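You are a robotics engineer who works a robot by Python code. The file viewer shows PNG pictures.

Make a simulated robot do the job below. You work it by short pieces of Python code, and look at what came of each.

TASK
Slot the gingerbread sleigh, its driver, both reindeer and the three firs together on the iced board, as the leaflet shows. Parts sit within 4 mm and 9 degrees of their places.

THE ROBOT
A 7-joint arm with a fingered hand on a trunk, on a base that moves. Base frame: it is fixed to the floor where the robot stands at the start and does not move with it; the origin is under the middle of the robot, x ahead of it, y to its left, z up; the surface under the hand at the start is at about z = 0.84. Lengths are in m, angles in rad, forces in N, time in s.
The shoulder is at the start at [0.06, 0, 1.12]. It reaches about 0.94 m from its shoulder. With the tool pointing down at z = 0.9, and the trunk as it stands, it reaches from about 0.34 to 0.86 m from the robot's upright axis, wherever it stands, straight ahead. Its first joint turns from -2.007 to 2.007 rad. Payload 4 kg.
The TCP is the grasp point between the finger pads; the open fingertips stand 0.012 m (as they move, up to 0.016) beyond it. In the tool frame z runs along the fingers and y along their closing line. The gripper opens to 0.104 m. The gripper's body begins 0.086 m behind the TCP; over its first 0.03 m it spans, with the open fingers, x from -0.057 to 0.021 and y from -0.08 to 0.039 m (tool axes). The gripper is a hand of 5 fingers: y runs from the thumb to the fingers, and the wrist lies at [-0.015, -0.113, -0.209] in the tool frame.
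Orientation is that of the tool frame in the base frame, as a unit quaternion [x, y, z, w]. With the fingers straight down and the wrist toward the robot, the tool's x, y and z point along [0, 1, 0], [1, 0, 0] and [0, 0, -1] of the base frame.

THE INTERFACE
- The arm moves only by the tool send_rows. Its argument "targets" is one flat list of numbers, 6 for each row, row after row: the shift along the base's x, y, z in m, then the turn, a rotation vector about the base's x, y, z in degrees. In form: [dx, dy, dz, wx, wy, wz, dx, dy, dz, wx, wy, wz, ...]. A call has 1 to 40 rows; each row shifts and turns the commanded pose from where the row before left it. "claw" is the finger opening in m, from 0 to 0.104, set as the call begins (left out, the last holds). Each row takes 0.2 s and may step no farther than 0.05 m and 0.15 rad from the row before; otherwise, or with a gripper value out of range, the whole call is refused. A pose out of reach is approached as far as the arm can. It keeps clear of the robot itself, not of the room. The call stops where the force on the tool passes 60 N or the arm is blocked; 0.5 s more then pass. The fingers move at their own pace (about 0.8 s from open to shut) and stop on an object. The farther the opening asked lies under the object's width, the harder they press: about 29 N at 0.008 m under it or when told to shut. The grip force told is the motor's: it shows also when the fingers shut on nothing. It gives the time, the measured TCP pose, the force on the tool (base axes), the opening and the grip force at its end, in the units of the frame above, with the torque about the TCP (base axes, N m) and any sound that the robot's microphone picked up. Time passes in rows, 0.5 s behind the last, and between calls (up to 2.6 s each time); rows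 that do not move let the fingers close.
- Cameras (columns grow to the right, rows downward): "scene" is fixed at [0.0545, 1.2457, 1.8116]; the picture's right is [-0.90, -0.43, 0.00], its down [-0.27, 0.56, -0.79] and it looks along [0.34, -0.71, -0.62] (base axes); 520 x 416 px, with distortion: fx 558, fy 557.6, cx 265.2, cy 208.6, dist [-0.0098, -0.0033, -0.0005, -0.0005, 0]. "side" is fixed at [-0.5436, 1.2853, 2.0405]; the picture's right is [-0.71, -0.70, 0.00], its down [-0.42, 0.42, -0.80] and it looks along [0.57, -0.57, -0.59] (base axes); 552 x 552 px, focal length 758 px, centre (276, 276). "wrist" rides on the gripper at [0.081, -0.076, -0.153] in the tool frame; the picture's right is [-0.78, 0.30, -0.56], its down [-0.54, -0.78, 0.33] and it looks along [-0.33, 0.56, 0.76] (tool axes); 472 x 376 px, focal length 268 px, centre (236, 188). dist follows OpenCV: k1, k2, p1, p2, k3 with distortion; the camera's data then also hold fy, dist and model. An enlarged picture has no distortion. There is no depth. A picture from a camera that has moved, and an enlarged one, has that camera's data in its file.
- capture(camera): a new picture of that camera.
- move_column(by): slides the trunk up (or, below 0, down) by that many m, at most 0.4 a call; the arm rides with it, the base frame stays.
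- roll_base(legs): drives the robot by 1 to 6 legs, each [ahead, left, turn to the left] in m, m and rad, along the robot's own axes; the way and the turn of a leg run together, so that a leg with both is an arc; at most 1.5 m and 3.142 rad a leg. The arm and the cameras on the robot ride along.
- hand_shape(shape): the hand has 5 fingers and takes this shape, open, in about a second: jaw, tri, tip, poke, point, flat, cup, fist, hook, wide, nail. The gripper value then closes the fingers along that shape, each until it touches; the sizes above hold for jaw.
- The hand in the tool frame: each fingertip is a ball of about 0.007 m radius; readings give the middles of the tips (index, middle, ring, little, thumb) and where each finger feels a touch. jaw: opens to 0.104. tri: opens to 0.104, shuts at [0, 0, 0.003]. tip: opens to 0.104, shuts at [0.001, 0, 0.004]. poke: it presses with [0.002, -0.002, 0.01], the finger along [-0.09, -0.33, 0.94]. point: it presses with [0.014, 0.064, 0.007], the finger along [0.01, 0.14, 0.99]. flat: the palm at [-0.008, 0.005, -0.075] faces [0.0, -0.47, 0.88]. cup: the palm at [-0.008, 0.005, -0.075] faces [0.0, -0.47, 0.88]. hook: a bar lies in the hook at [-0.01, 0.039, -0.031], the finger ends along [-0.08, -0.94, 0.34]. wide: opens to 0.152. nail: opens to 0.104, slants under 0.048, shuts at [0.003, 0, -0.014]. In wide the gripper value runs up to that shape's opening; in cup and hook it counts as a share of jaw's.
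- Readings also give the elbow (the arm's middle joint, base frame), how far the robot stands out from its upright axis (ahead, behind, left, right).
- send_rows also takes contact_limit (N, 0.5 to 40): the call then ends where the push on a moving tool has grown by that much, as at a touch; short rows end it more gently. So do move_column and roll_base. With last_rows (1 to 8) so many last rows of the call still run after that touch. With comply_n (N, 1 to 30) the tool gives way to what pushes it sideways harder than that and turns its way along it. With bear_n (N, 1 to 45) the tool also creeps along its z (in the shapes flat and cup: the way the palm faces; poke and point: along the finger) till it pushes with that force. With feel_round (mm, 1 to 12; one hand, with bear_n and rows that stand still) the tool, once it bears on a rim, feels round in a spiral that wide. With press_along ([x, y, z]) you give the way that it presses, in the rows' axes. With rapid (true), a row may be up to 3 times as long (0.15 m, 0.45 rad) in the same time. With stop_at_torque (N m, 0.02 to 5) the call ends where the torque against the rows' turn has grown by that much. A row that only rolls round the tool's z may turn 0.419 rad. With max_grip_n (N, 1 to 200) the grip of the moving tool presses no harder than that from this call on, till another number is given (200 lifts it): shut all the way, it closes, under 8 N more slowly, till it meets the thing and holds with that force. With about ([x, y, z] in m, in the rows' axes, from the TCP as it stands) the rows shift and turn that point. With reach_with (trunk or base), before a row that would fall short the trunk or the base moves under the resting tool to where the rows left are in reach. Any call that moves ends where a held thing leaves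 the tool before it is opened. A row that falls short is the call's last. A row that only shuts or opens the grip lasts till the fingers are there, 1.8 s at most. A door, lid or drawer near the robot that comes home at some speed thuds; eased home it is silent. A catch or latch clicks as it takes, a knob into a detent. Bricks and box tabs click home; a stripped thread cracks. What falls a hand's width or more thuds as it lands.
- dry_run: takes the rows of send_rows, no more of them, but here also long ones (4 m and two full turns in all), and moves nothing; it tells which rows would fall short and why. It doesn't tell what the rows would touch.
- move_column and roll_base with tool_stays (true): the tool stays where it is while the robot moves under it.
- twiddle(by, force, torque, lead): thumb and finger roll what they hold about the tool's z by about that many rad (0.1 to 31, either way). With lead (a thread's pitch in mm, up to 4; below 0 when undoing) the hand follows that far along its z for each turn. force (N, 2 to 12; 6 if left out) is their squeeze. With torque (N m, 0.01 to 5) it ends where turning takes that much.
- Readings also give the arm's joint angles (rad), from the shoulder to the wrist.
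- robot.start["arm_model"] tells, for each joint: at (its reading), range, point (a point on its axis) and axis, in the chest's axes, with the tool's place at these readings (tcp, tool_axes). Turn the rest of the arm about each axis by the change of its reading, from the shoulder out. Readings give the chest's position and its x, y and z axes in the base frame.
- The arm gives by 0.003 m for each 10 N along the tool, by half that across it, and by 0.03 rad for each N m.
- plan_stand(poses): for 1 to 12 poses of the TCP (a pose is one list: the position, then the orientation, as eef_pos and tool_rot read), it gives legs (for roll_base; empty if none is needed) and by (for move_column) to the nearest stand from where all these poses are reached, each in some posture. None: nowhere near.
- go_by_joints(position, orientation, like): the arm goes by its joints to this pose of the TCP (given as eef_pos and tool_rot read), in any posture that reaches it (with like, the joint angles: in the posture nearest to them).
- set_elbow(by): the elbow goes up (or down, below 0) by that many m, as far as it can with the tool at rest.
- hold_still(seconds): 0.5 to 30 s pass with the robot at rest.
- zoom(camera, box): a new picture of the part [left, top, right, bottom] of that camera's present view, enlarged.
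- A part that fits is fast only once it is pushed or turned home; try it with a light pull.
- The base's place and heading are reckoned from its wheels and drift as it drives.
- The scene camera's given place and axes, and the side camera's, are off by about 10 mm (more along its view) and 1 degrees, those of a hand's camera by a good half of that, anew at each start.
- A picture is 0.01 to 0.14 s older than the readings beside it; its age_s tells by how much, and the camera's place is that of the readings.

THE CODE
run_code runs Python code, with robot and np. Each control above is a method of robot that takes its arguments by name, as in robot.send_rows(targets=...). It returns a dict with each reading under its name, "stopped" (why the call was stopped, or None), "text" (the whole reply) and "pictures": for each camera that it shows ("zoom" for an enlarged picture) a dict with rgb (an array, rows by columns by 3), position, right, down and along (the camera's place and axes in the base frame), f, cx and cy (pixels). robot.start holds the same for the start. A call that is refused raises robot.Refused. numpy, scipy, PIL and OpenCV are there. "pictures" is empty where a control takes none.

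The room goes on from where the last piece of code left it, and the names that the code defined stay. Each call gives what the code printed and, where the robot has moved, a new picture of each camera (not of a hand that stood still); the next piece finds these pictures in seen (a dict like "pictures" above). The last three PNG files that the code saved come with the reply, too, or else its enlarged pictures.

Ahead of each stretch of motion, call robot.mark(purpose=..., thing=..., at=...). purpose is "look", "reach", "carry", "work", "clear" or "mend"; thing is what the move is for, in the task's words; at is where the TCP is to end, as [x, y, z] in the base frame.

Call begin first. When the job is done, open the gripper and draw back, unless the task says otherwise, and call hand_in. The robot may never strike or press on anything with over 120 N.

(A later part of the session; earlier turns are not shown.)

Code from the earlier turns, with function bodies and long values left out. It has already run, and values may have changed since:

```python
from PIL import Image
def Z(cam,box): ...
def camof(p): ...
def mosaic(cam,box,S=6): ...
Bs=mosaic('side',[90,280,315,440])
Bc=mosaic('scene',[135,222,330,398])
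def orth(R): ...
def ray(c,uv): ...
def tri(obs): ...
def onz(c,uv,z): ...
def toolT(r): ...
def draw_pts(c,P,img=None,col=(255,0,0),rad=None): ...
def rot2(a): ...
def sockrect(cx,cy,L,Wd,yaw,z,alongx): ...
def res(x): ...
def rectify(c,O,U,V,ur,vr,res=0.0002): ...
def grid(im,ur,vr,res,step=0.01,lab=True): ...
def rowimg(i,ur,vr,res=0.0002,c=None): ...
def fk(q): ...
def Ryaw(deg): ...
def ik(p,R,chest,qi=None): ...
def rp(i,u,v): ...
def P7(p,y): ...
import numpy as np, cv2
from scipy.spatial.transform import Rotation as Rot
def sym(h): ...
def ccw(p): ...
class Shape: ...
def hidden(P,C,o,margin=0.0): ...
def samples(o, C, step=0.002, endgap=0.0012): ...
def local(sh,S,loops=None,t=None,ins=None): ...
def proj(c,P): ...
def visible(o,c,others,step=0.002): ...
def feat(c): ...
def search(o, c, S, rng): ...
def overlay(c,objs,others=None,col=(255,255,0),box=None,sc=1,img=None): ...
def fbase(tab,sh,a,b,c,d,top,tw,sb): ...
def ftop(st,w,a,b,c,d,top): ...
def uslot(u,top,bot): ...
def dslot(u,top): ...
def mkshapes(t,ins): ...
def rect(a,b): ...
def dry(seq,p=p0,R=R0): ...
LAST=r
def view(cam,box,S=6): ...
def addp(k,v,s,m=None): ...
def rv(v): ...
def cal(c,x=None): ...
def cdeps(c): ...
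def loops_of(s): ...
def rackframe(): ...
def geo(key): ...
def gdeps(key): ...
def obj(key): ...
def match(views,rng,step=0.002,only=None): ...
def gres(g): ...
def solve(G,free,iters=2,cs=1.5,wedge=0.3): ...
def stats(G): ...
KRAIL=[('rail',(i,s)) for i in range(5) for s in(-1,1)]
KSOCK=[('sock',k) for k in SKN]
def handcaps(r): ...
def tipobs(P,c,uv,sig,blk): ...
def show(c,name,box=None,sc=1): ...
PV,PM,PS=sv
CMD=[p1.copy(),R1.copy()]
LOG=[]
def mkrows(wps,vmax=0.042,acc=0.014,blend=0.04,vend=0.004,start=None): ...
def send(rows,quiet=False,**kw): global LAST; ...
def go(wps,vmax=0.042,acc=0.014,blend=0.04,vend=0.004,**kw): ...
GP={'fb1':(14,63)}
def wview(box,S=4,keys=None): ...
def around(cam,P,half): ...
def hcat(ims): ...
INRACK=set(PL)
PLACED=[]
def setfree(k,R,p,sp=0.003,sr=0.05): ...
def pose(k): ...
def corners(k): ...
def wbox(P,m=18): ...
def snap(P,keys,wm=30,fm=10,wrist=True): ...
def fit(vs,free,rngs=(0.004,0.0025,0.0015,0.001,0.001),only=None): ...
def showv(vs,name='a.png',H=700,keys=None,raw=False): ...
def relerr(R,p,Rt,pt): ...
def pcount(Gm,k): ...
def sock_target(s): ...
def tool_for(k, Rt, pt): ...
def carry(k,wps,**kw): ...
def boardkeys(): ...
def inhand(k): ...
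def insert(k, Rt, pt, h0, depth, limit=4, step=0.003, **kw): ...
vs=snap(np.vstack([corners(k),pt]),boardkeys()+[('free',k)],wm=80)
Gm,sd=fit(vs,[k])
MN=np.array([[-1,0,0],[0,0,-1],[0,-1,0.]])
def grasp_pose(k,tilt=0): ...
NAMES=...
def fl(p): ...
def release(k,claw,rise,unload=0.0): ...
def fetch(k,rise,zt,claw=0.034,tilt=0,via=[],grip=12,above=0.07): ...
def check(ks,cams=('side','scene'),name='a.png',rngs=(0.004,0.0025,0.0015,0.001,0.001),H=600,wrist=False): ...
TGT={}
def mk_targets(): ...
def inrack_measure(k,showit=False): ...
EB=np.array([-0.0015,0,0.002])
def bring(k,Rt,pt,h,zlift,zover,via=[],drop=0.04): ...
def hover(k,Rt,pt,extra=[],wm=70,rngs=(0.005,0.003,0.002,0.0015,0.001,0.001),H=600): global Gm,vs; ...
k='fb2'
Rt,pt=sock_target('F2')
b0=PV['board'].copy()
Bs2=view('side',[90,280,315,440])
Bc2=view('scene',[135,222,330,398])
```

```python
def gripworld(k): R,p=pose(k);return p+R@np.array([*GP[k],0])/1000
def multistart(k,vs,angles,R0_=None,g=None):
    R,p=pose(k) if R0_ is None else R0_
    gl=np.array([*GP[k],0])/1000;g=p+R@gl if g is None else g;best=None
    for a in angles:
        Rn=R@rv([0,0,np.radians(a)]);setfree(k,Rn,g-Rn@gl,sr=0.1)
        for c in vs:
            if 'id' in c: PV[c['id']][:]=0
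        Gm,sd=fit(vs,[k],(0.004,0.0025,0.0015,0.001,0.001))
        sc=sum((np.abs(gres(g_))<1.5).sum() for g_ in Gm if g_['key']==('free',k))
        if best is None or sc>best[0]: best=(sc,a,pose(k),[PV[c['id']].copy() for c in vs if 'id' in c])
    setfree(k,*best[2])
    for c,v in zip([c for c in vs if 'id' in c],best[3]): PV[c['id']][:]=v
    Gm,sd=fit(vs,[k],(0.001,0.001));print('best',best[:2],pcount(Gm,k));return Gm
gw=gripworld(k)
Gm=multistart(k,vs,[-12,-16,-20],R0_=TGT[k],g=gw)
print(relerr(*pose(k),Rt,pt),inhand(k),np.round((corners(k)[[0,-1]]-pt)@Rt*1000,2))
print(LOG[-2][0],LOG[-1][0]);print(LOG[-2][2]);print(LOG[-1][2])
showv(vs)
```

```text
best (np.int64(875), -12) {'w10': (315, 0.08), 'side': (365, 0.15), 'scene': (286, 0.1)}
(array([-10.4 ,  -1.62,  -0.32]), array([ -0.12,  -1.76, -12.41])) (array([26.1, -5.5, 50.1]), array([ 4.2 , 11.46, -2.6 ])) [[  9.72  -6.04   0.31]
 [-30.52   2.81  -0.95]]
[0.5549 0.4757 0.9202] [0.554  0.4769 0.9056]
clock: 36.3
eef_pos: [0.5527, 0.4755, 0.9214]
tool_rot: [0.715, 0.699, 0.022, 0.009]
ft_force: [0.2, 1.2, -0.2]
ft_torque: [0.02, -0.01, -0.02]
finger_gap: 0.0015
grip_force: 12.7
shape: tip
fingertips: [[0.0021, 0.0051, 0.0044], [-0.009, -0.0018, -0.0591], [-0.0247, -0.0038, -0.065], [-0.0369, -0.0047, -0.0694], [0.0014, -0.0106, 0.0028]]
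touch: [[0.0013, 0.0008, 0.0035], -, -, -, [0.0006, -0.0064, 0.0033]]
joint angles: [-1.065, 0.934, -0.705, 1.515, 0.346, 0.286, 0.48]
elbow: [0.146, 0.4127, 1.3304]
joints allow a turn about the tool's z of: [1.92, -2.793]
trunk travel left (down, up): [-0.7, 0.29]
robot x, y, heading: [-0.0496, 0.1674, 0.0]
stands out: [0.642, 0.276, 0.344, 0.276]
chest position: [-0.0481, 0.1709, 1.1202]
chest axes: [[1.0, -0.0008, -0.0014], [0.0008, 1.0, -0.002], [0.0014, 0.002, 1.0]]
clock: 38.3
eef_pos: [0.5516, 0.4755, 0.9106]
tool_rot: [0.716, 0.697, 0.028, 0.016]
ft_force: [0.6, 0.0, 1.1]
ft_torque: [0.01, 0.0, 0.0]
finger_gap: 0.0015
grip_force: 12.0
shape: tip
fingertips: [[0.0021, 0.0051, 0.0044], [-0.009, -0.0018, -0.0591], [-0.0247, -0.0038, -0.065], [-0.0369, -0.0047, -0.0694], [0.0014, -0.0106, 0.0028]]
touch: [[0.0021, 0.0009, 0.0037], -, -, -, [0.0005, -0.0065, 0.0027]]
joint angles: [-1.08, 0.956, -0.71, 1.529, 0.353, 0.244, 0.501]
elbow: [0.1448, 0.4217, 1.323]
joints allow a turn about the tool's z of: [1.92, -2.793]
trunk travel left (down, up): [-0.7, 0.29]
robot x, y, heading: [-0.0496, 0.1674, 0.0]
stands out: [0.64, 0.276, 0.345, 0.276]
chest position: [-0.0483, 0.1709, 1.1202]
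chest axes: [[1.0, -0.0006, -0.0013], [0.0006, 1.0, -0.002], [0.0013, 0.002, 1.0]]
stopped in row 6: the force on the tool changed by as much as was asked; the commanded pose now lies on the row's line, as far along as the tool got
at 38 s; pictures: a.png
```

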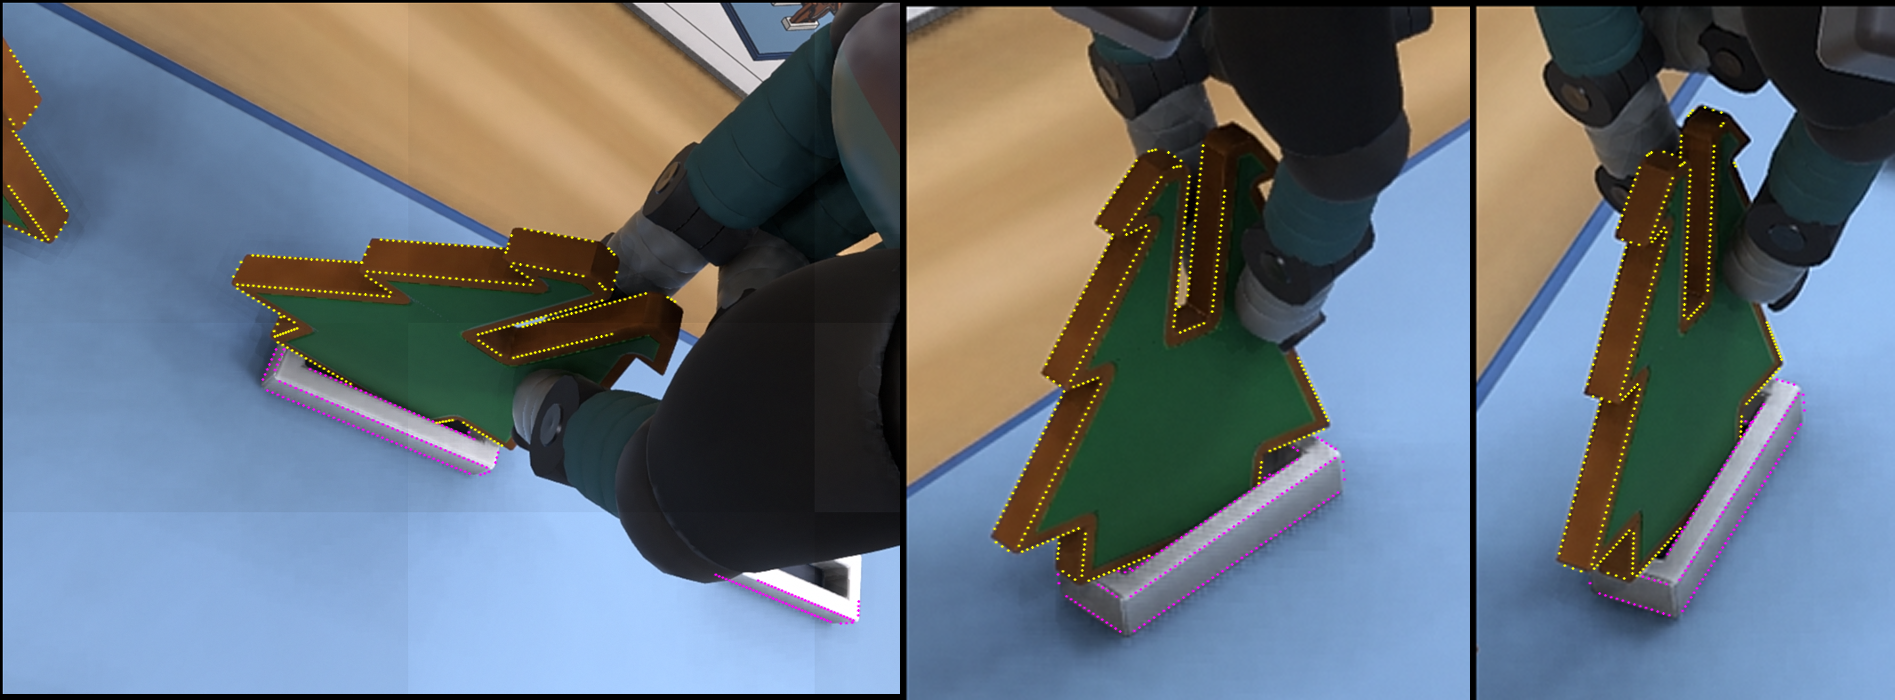

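```python
Wz=wview([0,300,130,376],6,boardkeys());PV[Wz['id']][:]=PV[vs[0]['id']]
R_,p_=sock_target('S1')
im=grid(rectify(cal(Wz),p_,R_[:,0],-R_[:,2],(0.02,0.07),(0.014,-0.014),0.00005)[:560,:1000],(0.02,0.07),(0.014,-0.014),0.00005,0.002)
Image.fromarray(im).save('a.png');Image.fromarray(Wz['img']).save('b.png')
Wy=wview([125,200,235,280],6,boardkeys());Image.fromarray(cv2.resize(Wy['img'],None,fx=2,fy=2,interpolation=cv2.INTER_CUBIC)).save('c.png')
print((cal(Wz)['C']-p_)@R_)
```

```text
[ 0.027   0.1964 -0.0149]
at 38 s; pictures: a.png, b.png, c.png
```

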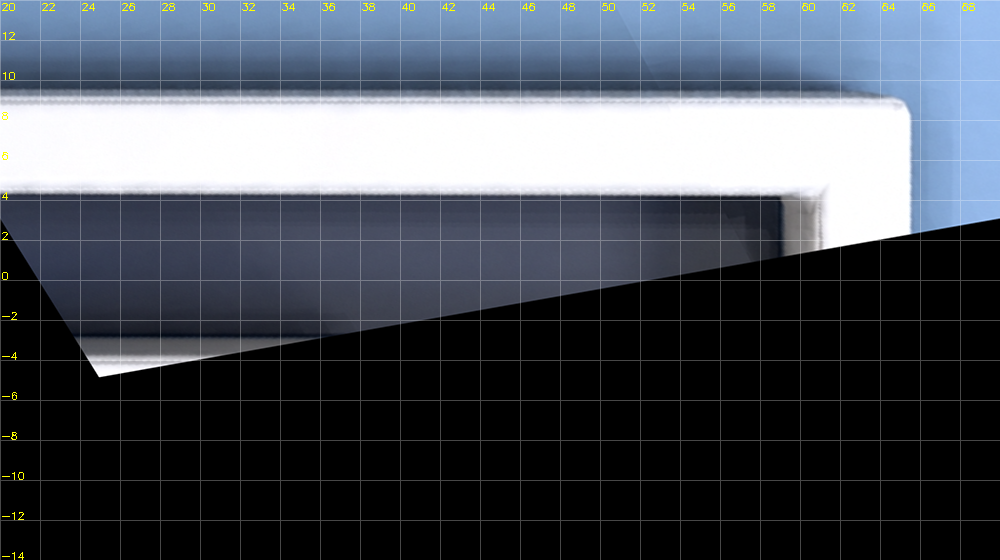

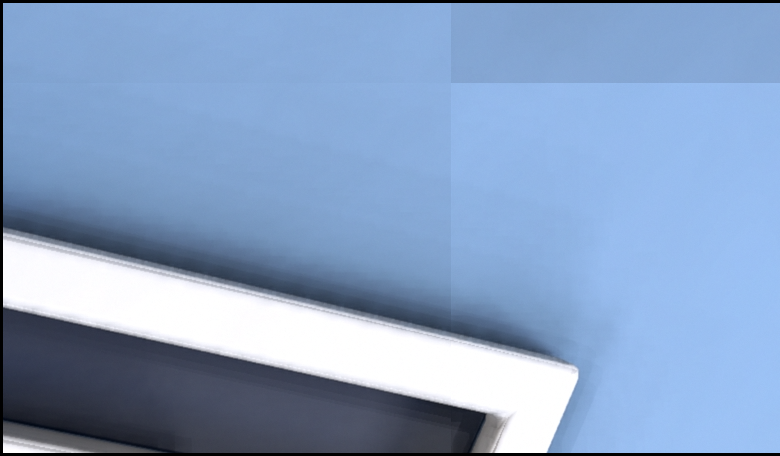

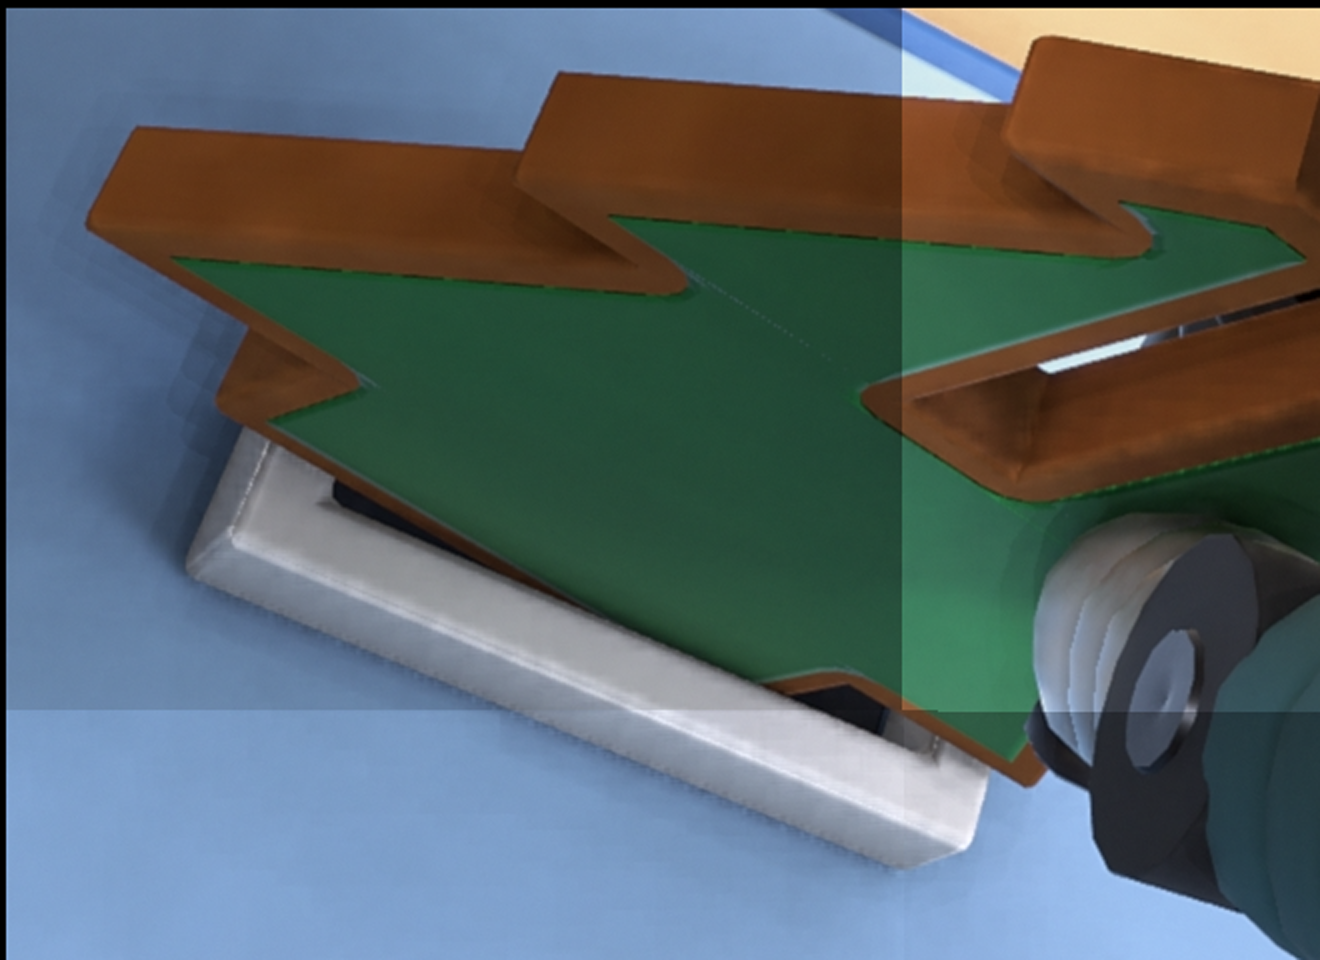

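```python
QH=Rot.from_rotvec(np.radians([4.05,-1.5,-4.75])).as_matrix();NN=QH@MN[:,2]
def relax(k):
    R,p=pose(k);g=gripworld(k);n=CMD[1]@NN;a=np.cross(R[:,2],n);D=rv(a);setfree(k,D@R,g+D@(p-g))
QH=Rot.from_rotvec(np.radians([4.0,0,-4.7])).as_matrix()
robot.mark(purpose='mend',thing=NAMES[k],at=fl(CMD[0]+[0,0,0.008]))
relax(k)
tp,tR=tool_for(k,Rt,pt+[0,0,0.003])
r=carry(k,[(CMD[0]+[0,0,0.004],CMD[1],0.002),(tp,tR)],vmax=0.016,acc=0.01,max_grip_n=18)
hover(k,Rt,pt)
```

```text
7 rows t 40.1 pos [0.5521 0.4768 0.9209] err mm [0.4 0.3 1. ] deg [ 0.01 -0.47 -0.04] F [0.2, 0.0, 1.1] gap 0.0 grip 18.2 stop None
    ['touch: [[0.0014, 0.0019, 0.004], -, -, -, [0.0012, -0.0056, 0.004]]', "joints allow a turn about the tool's z of: [1.571, -2.618]"]
fb2 {'w13': (360, 0.09), 'side': (384, 0.15), 'scene': (257, 0.11)} ERR (array([ 3.82,  2.27, -0.63]), array([ 0.12, -1.35,  3.68])) sd [0.07 0.09 0.11 0.08 0.06 0.08] view [ 0.6  0.1 -0.4  2.1  0.7 -0.6] inhand (array([22.5, -5.6, 51.6]), array([ 4.45,  7.78, -3.06]))
at 40 s; pictures: scene, wrist, side, a.png
```

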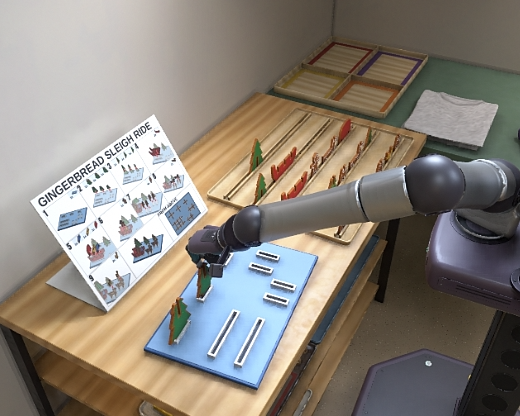

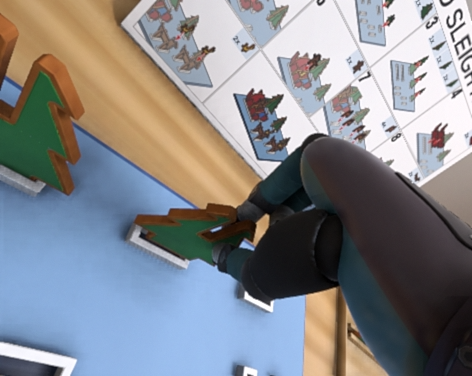

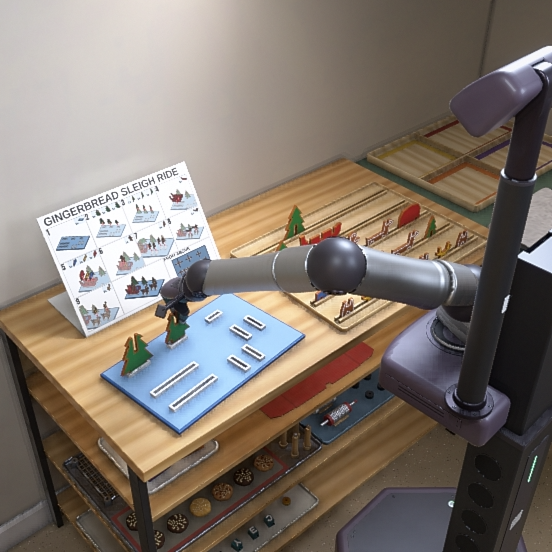

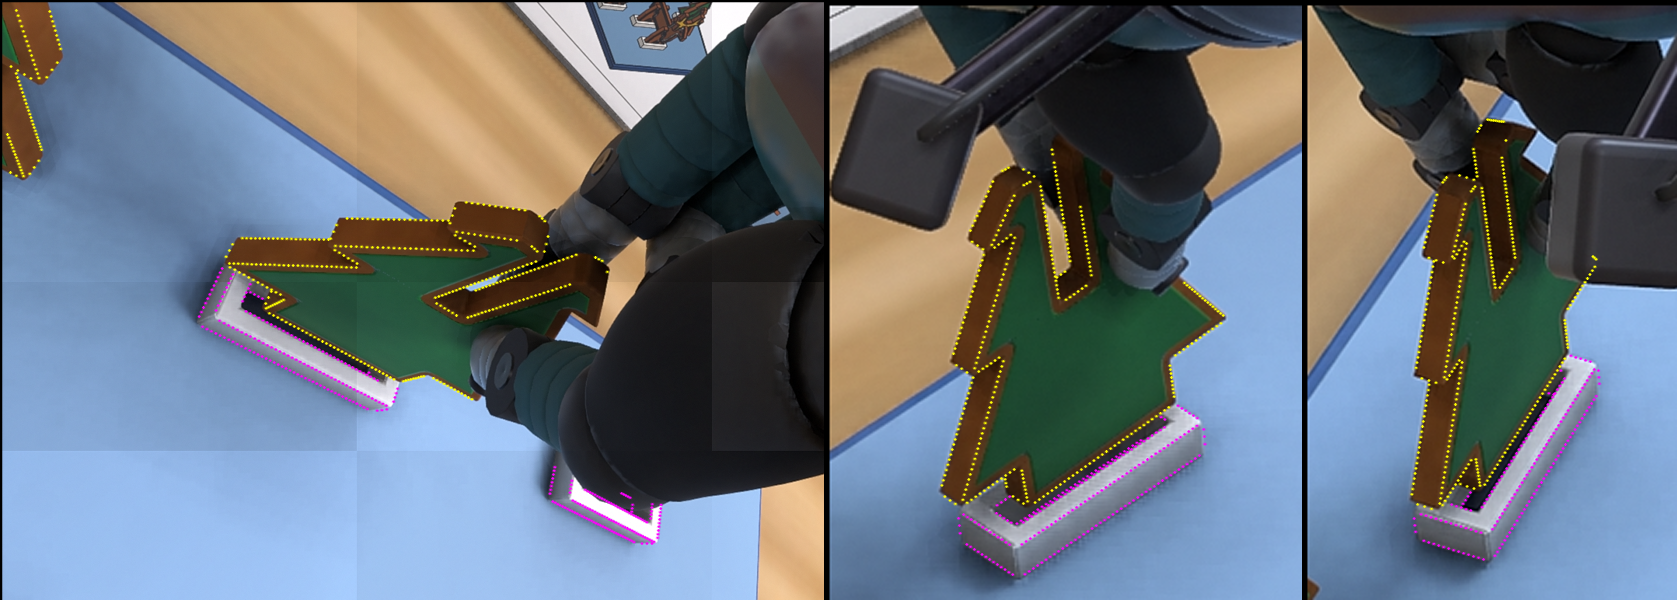

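```python
def trim(k,Rt,pt,h,**kw):
    tp,tR=tool_for(k,Rt,pt+[0,0,h]);return carry(k,[(tp,tR)],vmax=0.012,acc=0.008,**kw)
trim(k,Rt,pt,0.002)
hover(k,Rt,pt)
```

```text
4 rows t 41.2 pos [0.5526 0.4765 0.9176] err mm [ 1.1 -0.2 -1.1] deg [-0.13 -0.38 -0.15] F [0.1, -0.8, -0.1] gap 0.0 grip 18.2 stop None
    ['touch: [[0.0006, 0.0007, 0.0043], -, -, -, [0.0009, -0.0064, 0.0031]]', "joints allow a turn about the tool's z of: [1.745, -2.618]"]
fb2 {'w14': (344, 0.07), 'side': (382, 0.13), 'scene': (248, 0.11)} ERR (array([ 4.62, -0.29,  0.12]), array([-0.23, -0.06,  4.45])) sd [0.07 0.09 0.11 0.07 0.06 0.08] view [ 0.3  1.5 -0.5  0.7  0.4 -0. ] inhand (array([18.2, -5.6, 54.5]), array([ 4.56,  3.32, -3.18]))
at 41 s; pictures: scene, wrist, side, a.png
```

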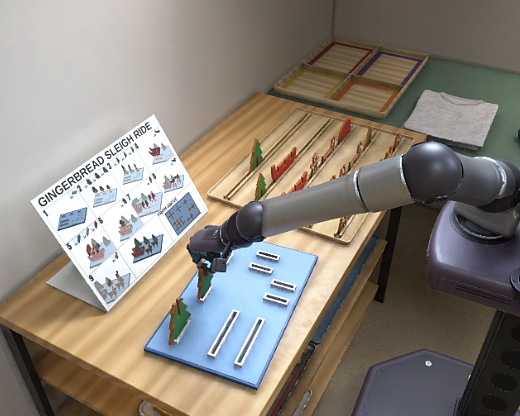

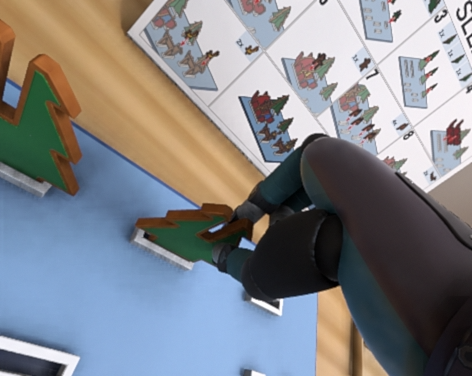

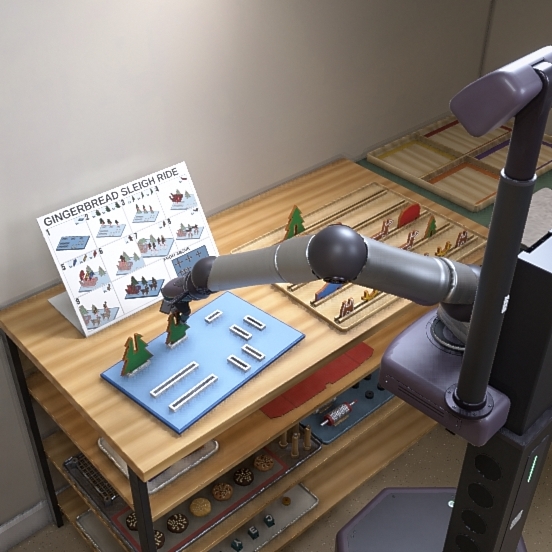

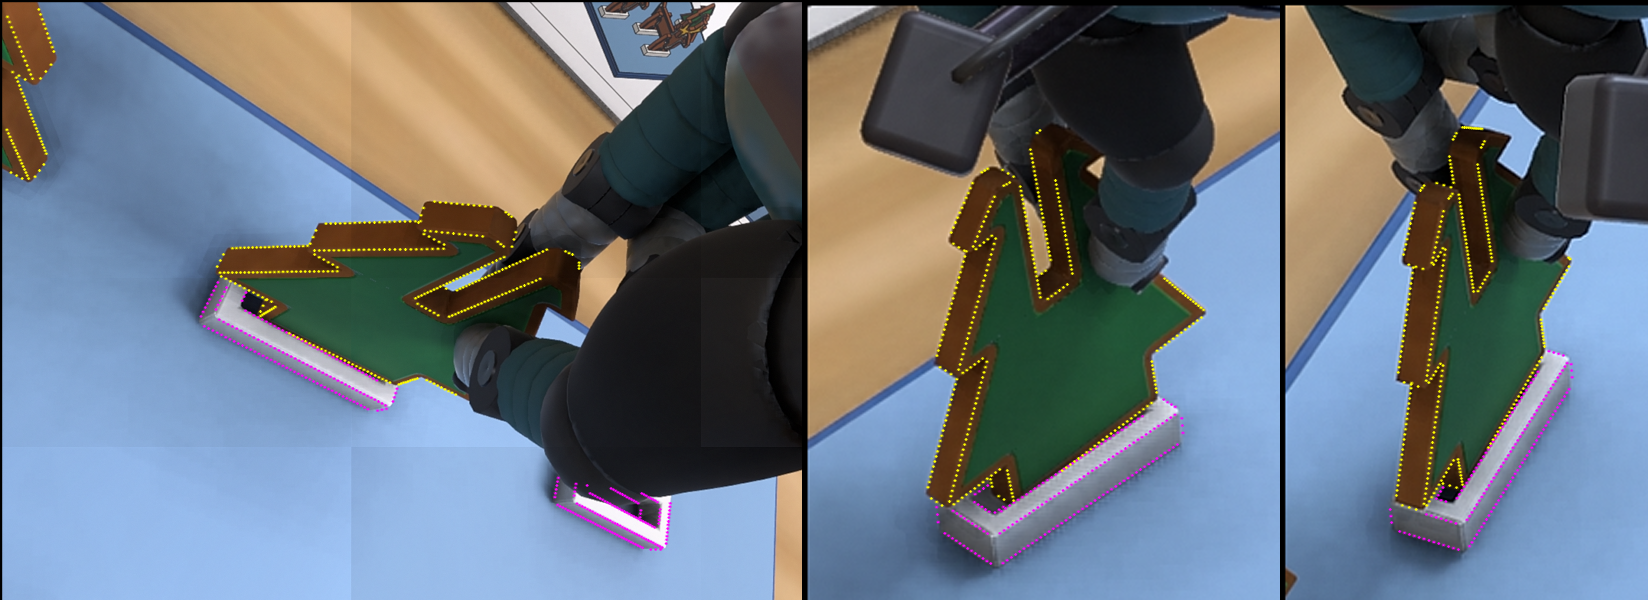

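```python
LAST=robot.hold_still(seconds=1.5);print(LAST['text'])
Rr,pp_=pose(k);setfree(k,Rr,pp_,sr=0.1)
hover(k,Rt,pt)
```

```text
clock: 42.7
eef_pos: [0.5527, 0.4767, 0.9179]
tool_rot: [0.705, 0.705, -0.017, 0.08]
ft_force: [-0.2, 0.1, -0.9]
mean force: [-0.11, -0.07, -0.07]
ft_torque: [-0.02, 0.02, -0.01]
finger_gap: 0.0
grip_force: 18.0
shape: tip
fingertips: [[0.0022, 0.0048, 0.005], [-0.009, -0.0018, -0.0591], [-0.0247, -0.0038, -0.065], [-0.0369, -0.0047, -0.0694], [0.0004, -0.0101, 0.0024]]
touch: [[0.0012, 0.0014, 0.0039], -, -, -, [0.0008, -0.0059, 0.0023]]
joint angles: [-1.19, 1.035, -0.85, 1.473, 0.288, 0.354, 0.548]
elbow: [0.1194, 0.4487, 1.2998]
trunk travel left (down, up): [-0.7, 0.29]
robot x, y, heading: [-0.0496, 0.1674, 0.0]
stands out: [0.638, 0.276, 0.378, 0.276]
chest position: [-0.0482, 0.171, 1.1202]
chest axes: [[1.0, -0.0008, -0.0013], [0.0008, 1.0, -0.0022], [0.0013, 0.0022, 1.0]]
fb2 {'w15': (351, 0.07), 'side': (386, 0.12), 'scene': (265, 0.12)} ERR (array([ 4.31, -0.01, -0.14]), array([-0.19,  0.02,  4.34])) sd [0.07 0.09 0.11 0.07 0.06 0.08] view [ 0.3  1.4 -0.6  0.8  0.2  0.5] inhand (array([18.5, -5.4, 54.2]), array([ 4.52,  3.43, -3.25]))
at 43 s; pictures: scene, wrist, side, a.png
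```

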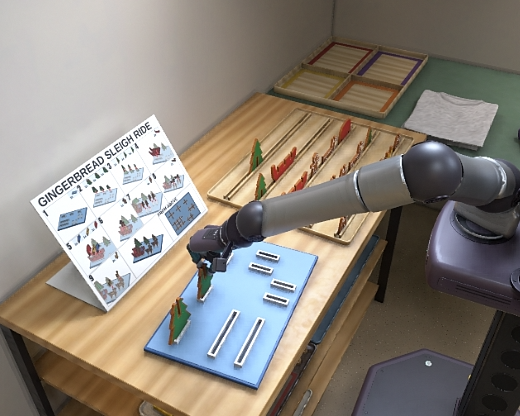

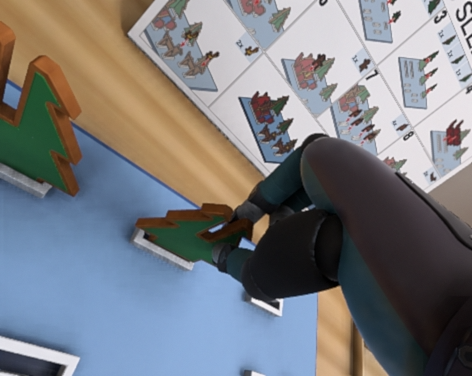

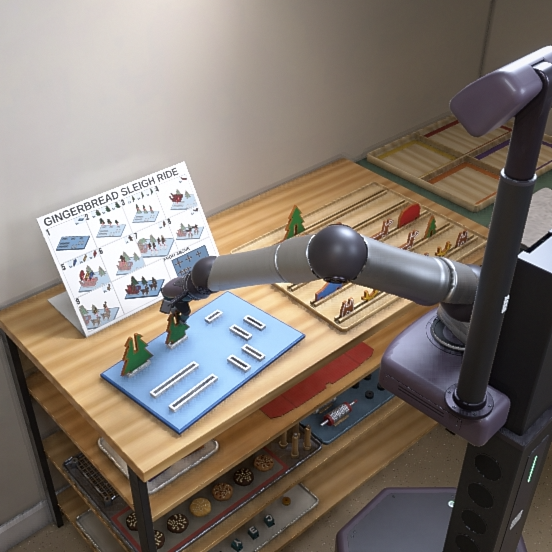

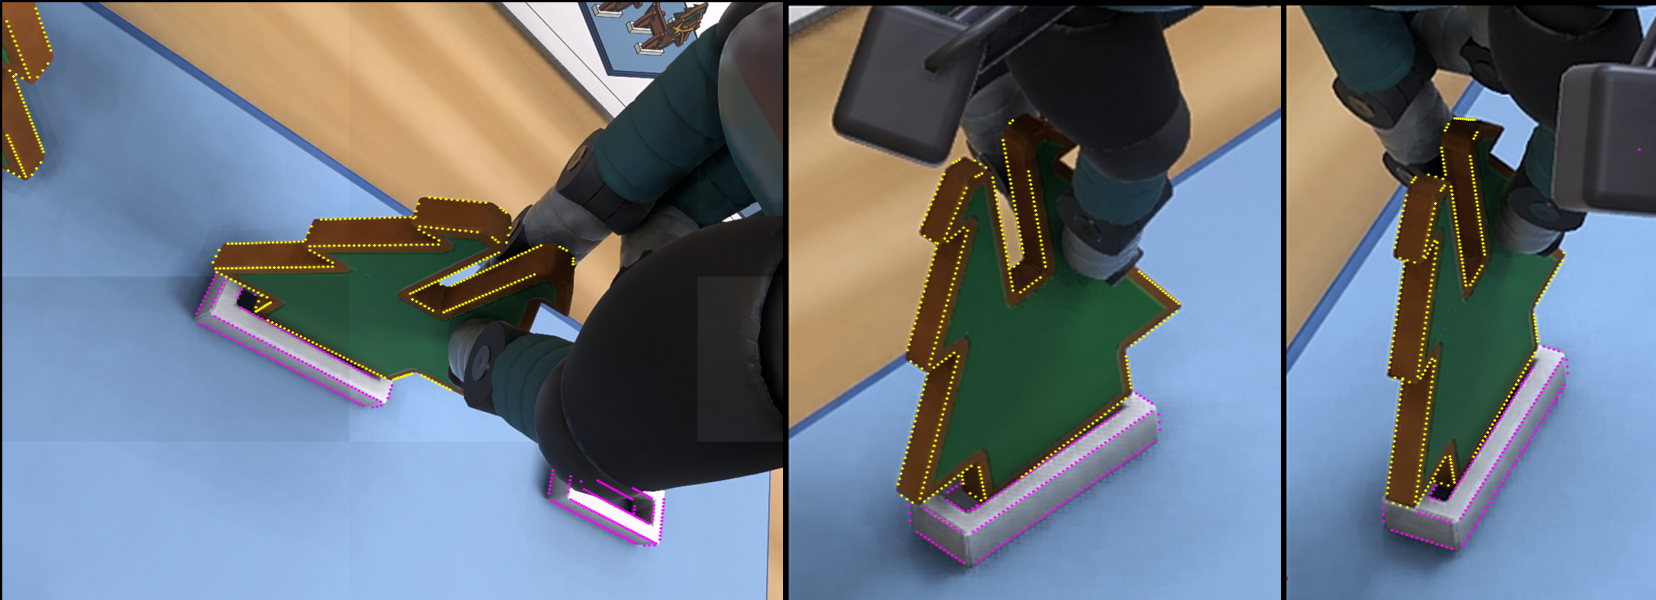

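```python
def partpath(k,seq,lin=0.001,ang=0.6):
    # seq: list of (R,p) poses of the part; rows that move the part linearly between them
    R,p=pose(k);Ri,pi=R.T@CMD[1],R.T@(CMD[0]-p);cp,cR=CMD[0].copy(),CMD[1].copy();rows=[]
    for s in seq:
        Rn,pn=s[:2];li=s[2] if len(s)>2 else lin
        w=Rot.from_matrix(Rn@R.T).as_rotvec();n=max(1,int(np.ceil(max(np.linalg.norm(pn-p)/li,np.degrees(np.linalg.norm(w))/ang)-1e-6)))
        for i in range(1,n+1):
            Rk=rv(w*i/n)@R;pk=p+(pn-p)*i/n;tp,tR=pk+Rk@pi,Rk@Ri
            rows.append(np.r_[tp-cp,np.degrees(Rot.from_matrix(tR@cR.T).as_rotvec())]);cp,cR=tp,tR
        R,p=Rn,pn
    return np.array(rows)
def movepart(k,seq,lin=0.001,ang=0.6,still=0,**kw):
    rows=partpath(k,seq,lin,ang);R,p=pose(k);m0=toolT(LAST)
    if still: rows=np.vstack([rows,np.zeros((still,6))])
    r=send(rows,**kw)
    if r['stopped']:
        m1=toolT(r);D=m1[1]@m0[1].T;setfree(k,D@R,m1[0]+D@(p-m0[0]))
    else: setfree(k,*seq[-1][:2])
    return r
robot.mark(purpose='carry',thing=NAMES[k],at=fl(CMD[0]-[0,0,0.01]))
Rr,pp_=pose(k)
r=movepart(k,[(Rr,pt+Rt[:,0]*0.0003+[0,0,0.0003]),(Rr,pt+Rt[:,0]*0.0002-[0,0,0.003])],contact_limit=2.5)
hover(k,Rt,pt)
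```

```text
9 rows t 44.8 pos [0.5513 0.4811 0.9171] err mm [0.2 0.3 1.4] deg [-0.21 -0.46 -0.15] F [-0.8, 0.3, -1.0] gap 0.0 grip 17.7 stop None
    ['touch: [[0.0006, 0.0007, 0.0034], -, -, -, [0.0011, -0.0056, 0.0032]]', "joints allow a turn about the tool's z of: [1.745, -2.618]"]
fb2 {'w16': (318, 0.07), 'side': (343, 0.12), 'scene': (233, 0.1)} ERR (array([ 0.4 , -2.03, -0.06]), array([-0.04,  0.01,  4.5 ])) sd [0.08 0.09 0.12 0.07 0.07 0.08] view [-0.3  0.3 -0.2  0.  -0.4 -1.7] inhand (array([18.2, -5.2, 53.3]), array([ 4.36,  3.27, -3.24]))
at 45 s; pictures: scene, wrist, side, a.png
```

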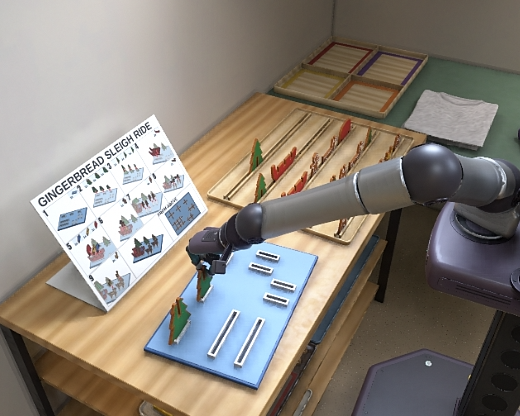

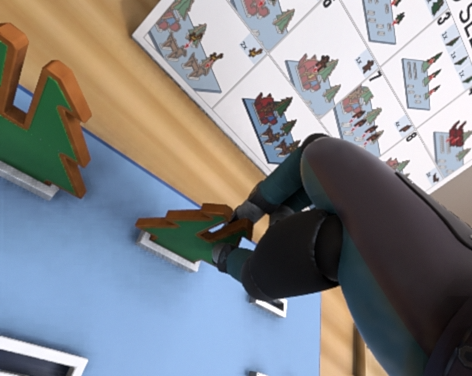

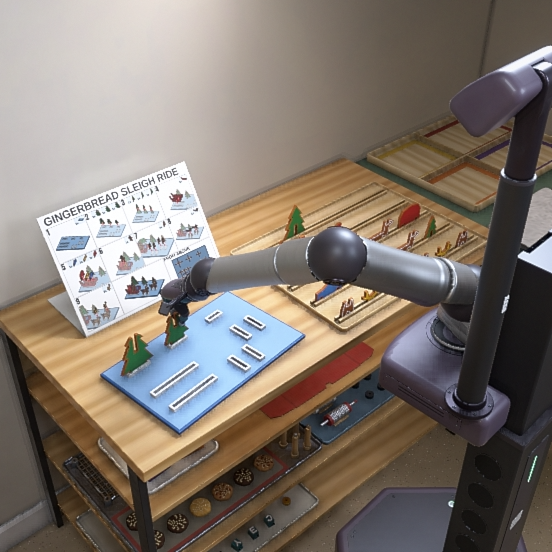

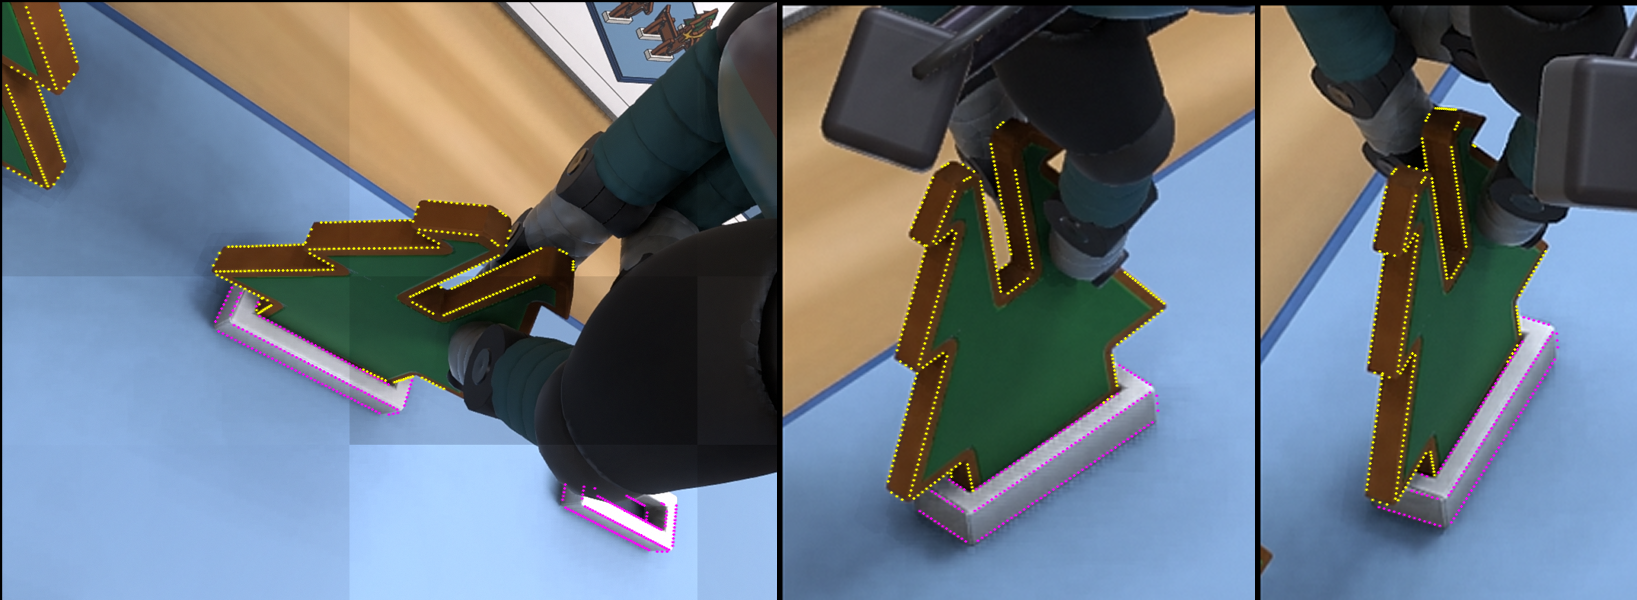

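```python
Rr,pp_=pose(k)
r=movepart(k,[(Rr,pt-[0,0,0.004]),(Rt,pt-[0,0,0.007]),(Rt,pt-[0,0,0.010],0.0015)],ang=0.7,contact_limit=4)
hover(k,*TGT[k])
```

```text
12 rows t 47.7 pos [0.5521 0.4765 0.9084] err mm [ 0.9 -0.4  1.7] deg [-0.01 -0.49 -0.05] F [-1.0, 0.2, 2.1] gap 0.0 grip 18.1 stop None
    ['touch: [[0.0002, 0.0007, 0.0037], -, -, -, [0.0009, -0.0062, 0.0024]]', "joints allow a turn about the tool's z of: [1.92, -2.793]"]
fb2 {'w17': (293, 0.07), 'side': (337, 0.11), 'scene': (230, 0.08)} ERR (array([ 0.16, -0.07, -0.17]), array([-0.26,  0.11, -0.02])) sd [0.09 0.09 0.11 0.08 0.07 0.08] view [-0.  -0.4 -0.7  0.3  0.4 -0.1] inhand (array([18. , -5. , 52.4]), array([ 4.62,  3.29, -3.36]))
at 48 s; pictures: scene, wrist, side, a.png
```

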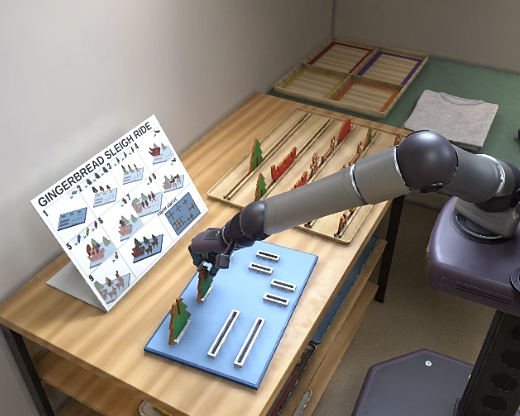

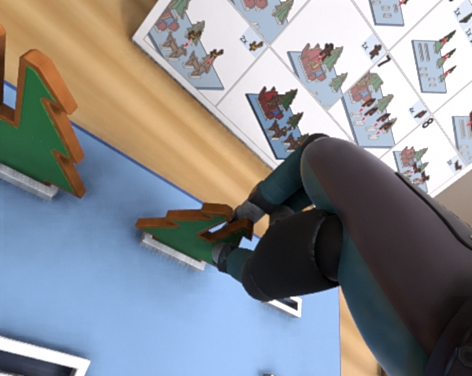

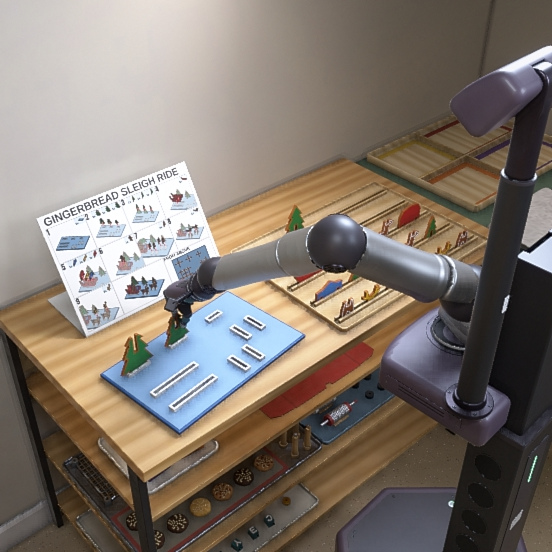

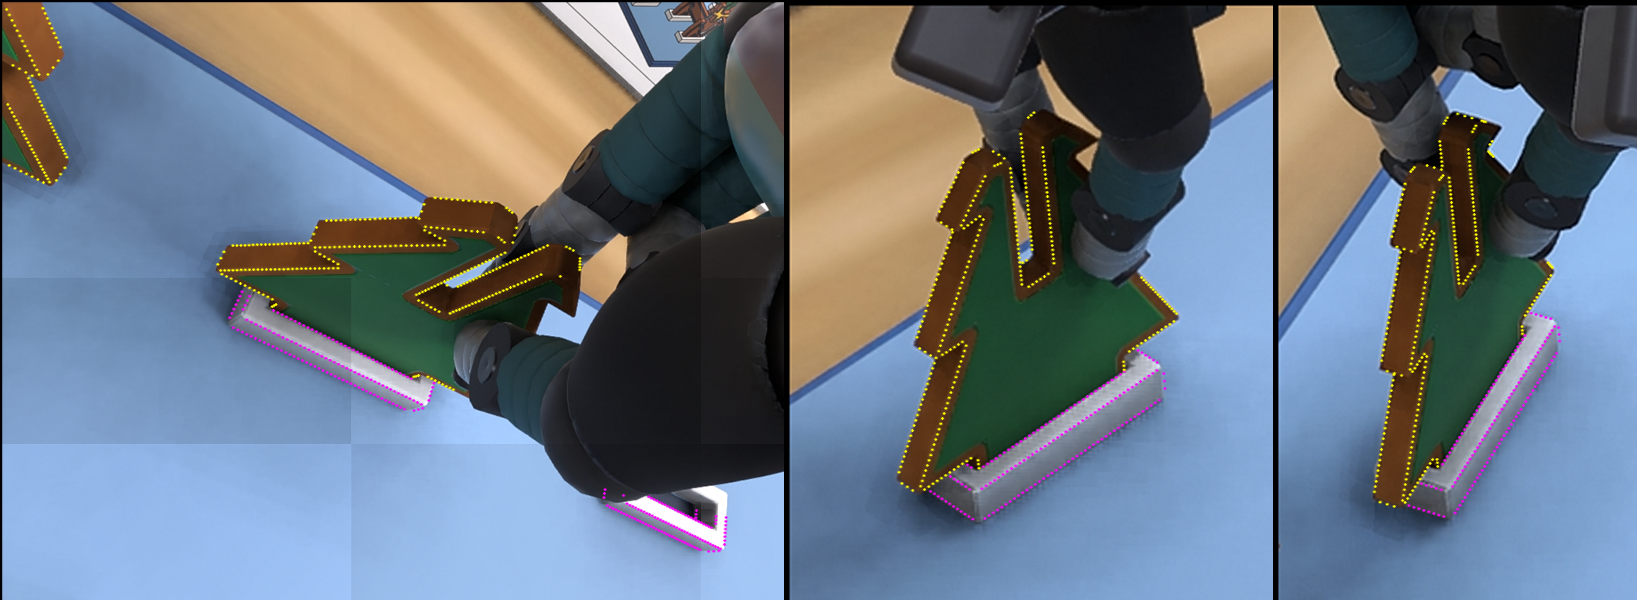

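```python
QH=Rot.from_rotvec(np.radians([4.3,0,-4.0])).as_matrix();NN=QH@MN[:,2]
GRK=np.array([-0.0008,-0.0025,0.0025])
release('fb2',0.034,0.05)
k='fb3';fetch(k,0.05,0.985,grip=18)
inrack_measure(k,True);check(['fb1','fb2']);
```

```text
1 rows t 49.4 pos [0.5528 0.476  0.9073] err mm [ 1.6 -0.9  0.6] deg [-0.01 -0.34 -0.14] F [-0.7, 0.1, -0.4] gap 0.0343 grip 0.0 stop None
    ['mean force: [-0.14, 0.04, 0.96]', "joints allow a turn about the tool's z of: [1.92, -2.793]"]
19 rows t 54.8 pos [ 0.4173 -0.0157  0.889 ] err mm [ 0.1 -0.8 -0.3] deg [ 0.11 -0.41  0.  ] F [-0.3, 0.5, 0.8] gap 0.0341 grip 0.0 stop None
    ["joints allow a turn about the tool's z of: [0.873, -3.665]"]
1 rows t 56.9 pos [ 0.4168 -0.0155  0.8892] err mm [-0.4 -0.6 -0.1] deg [ 0.11 -0.41  0.  ] F [0.4, 0.4, 0.5] gap 0.0009 grip 17.7 stop None
    ['mean force: [-0.29, -0.04, -0.06]', 'touch: [[0.0007, 0.0033, 0.0043], -, -, -, [0.0002, -0.004, 0.0033]]', "joints allow a turn about the tool's z of: [0.873, -3.665]"]
at rack {'w18': (214, 0.1), 'side': (256, 0.17), 'scene': (196, 0.09)} (array([0.69, 0.72, 0.05]), array([-3.75,  1.46,  0.57])) (array([10.9, -6.5, 44.1]), array([ 8.02, -0.65, -5.49]))
fb1 {'side': (554, 0.1), 'scene': (476, 0.08)} (array([-0.12, -0.06, -0.35]), array([0.03, 0.07, 0.04]))
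fb2 {'side': (440, 0.08), 'scene': (327, 0.08)} (array([-0.11, -0.11, -0.26]), array([0.13, 0.09, 0.09]))
at 57 s; pictures: scene, wrist, side, b.png, a.png
```

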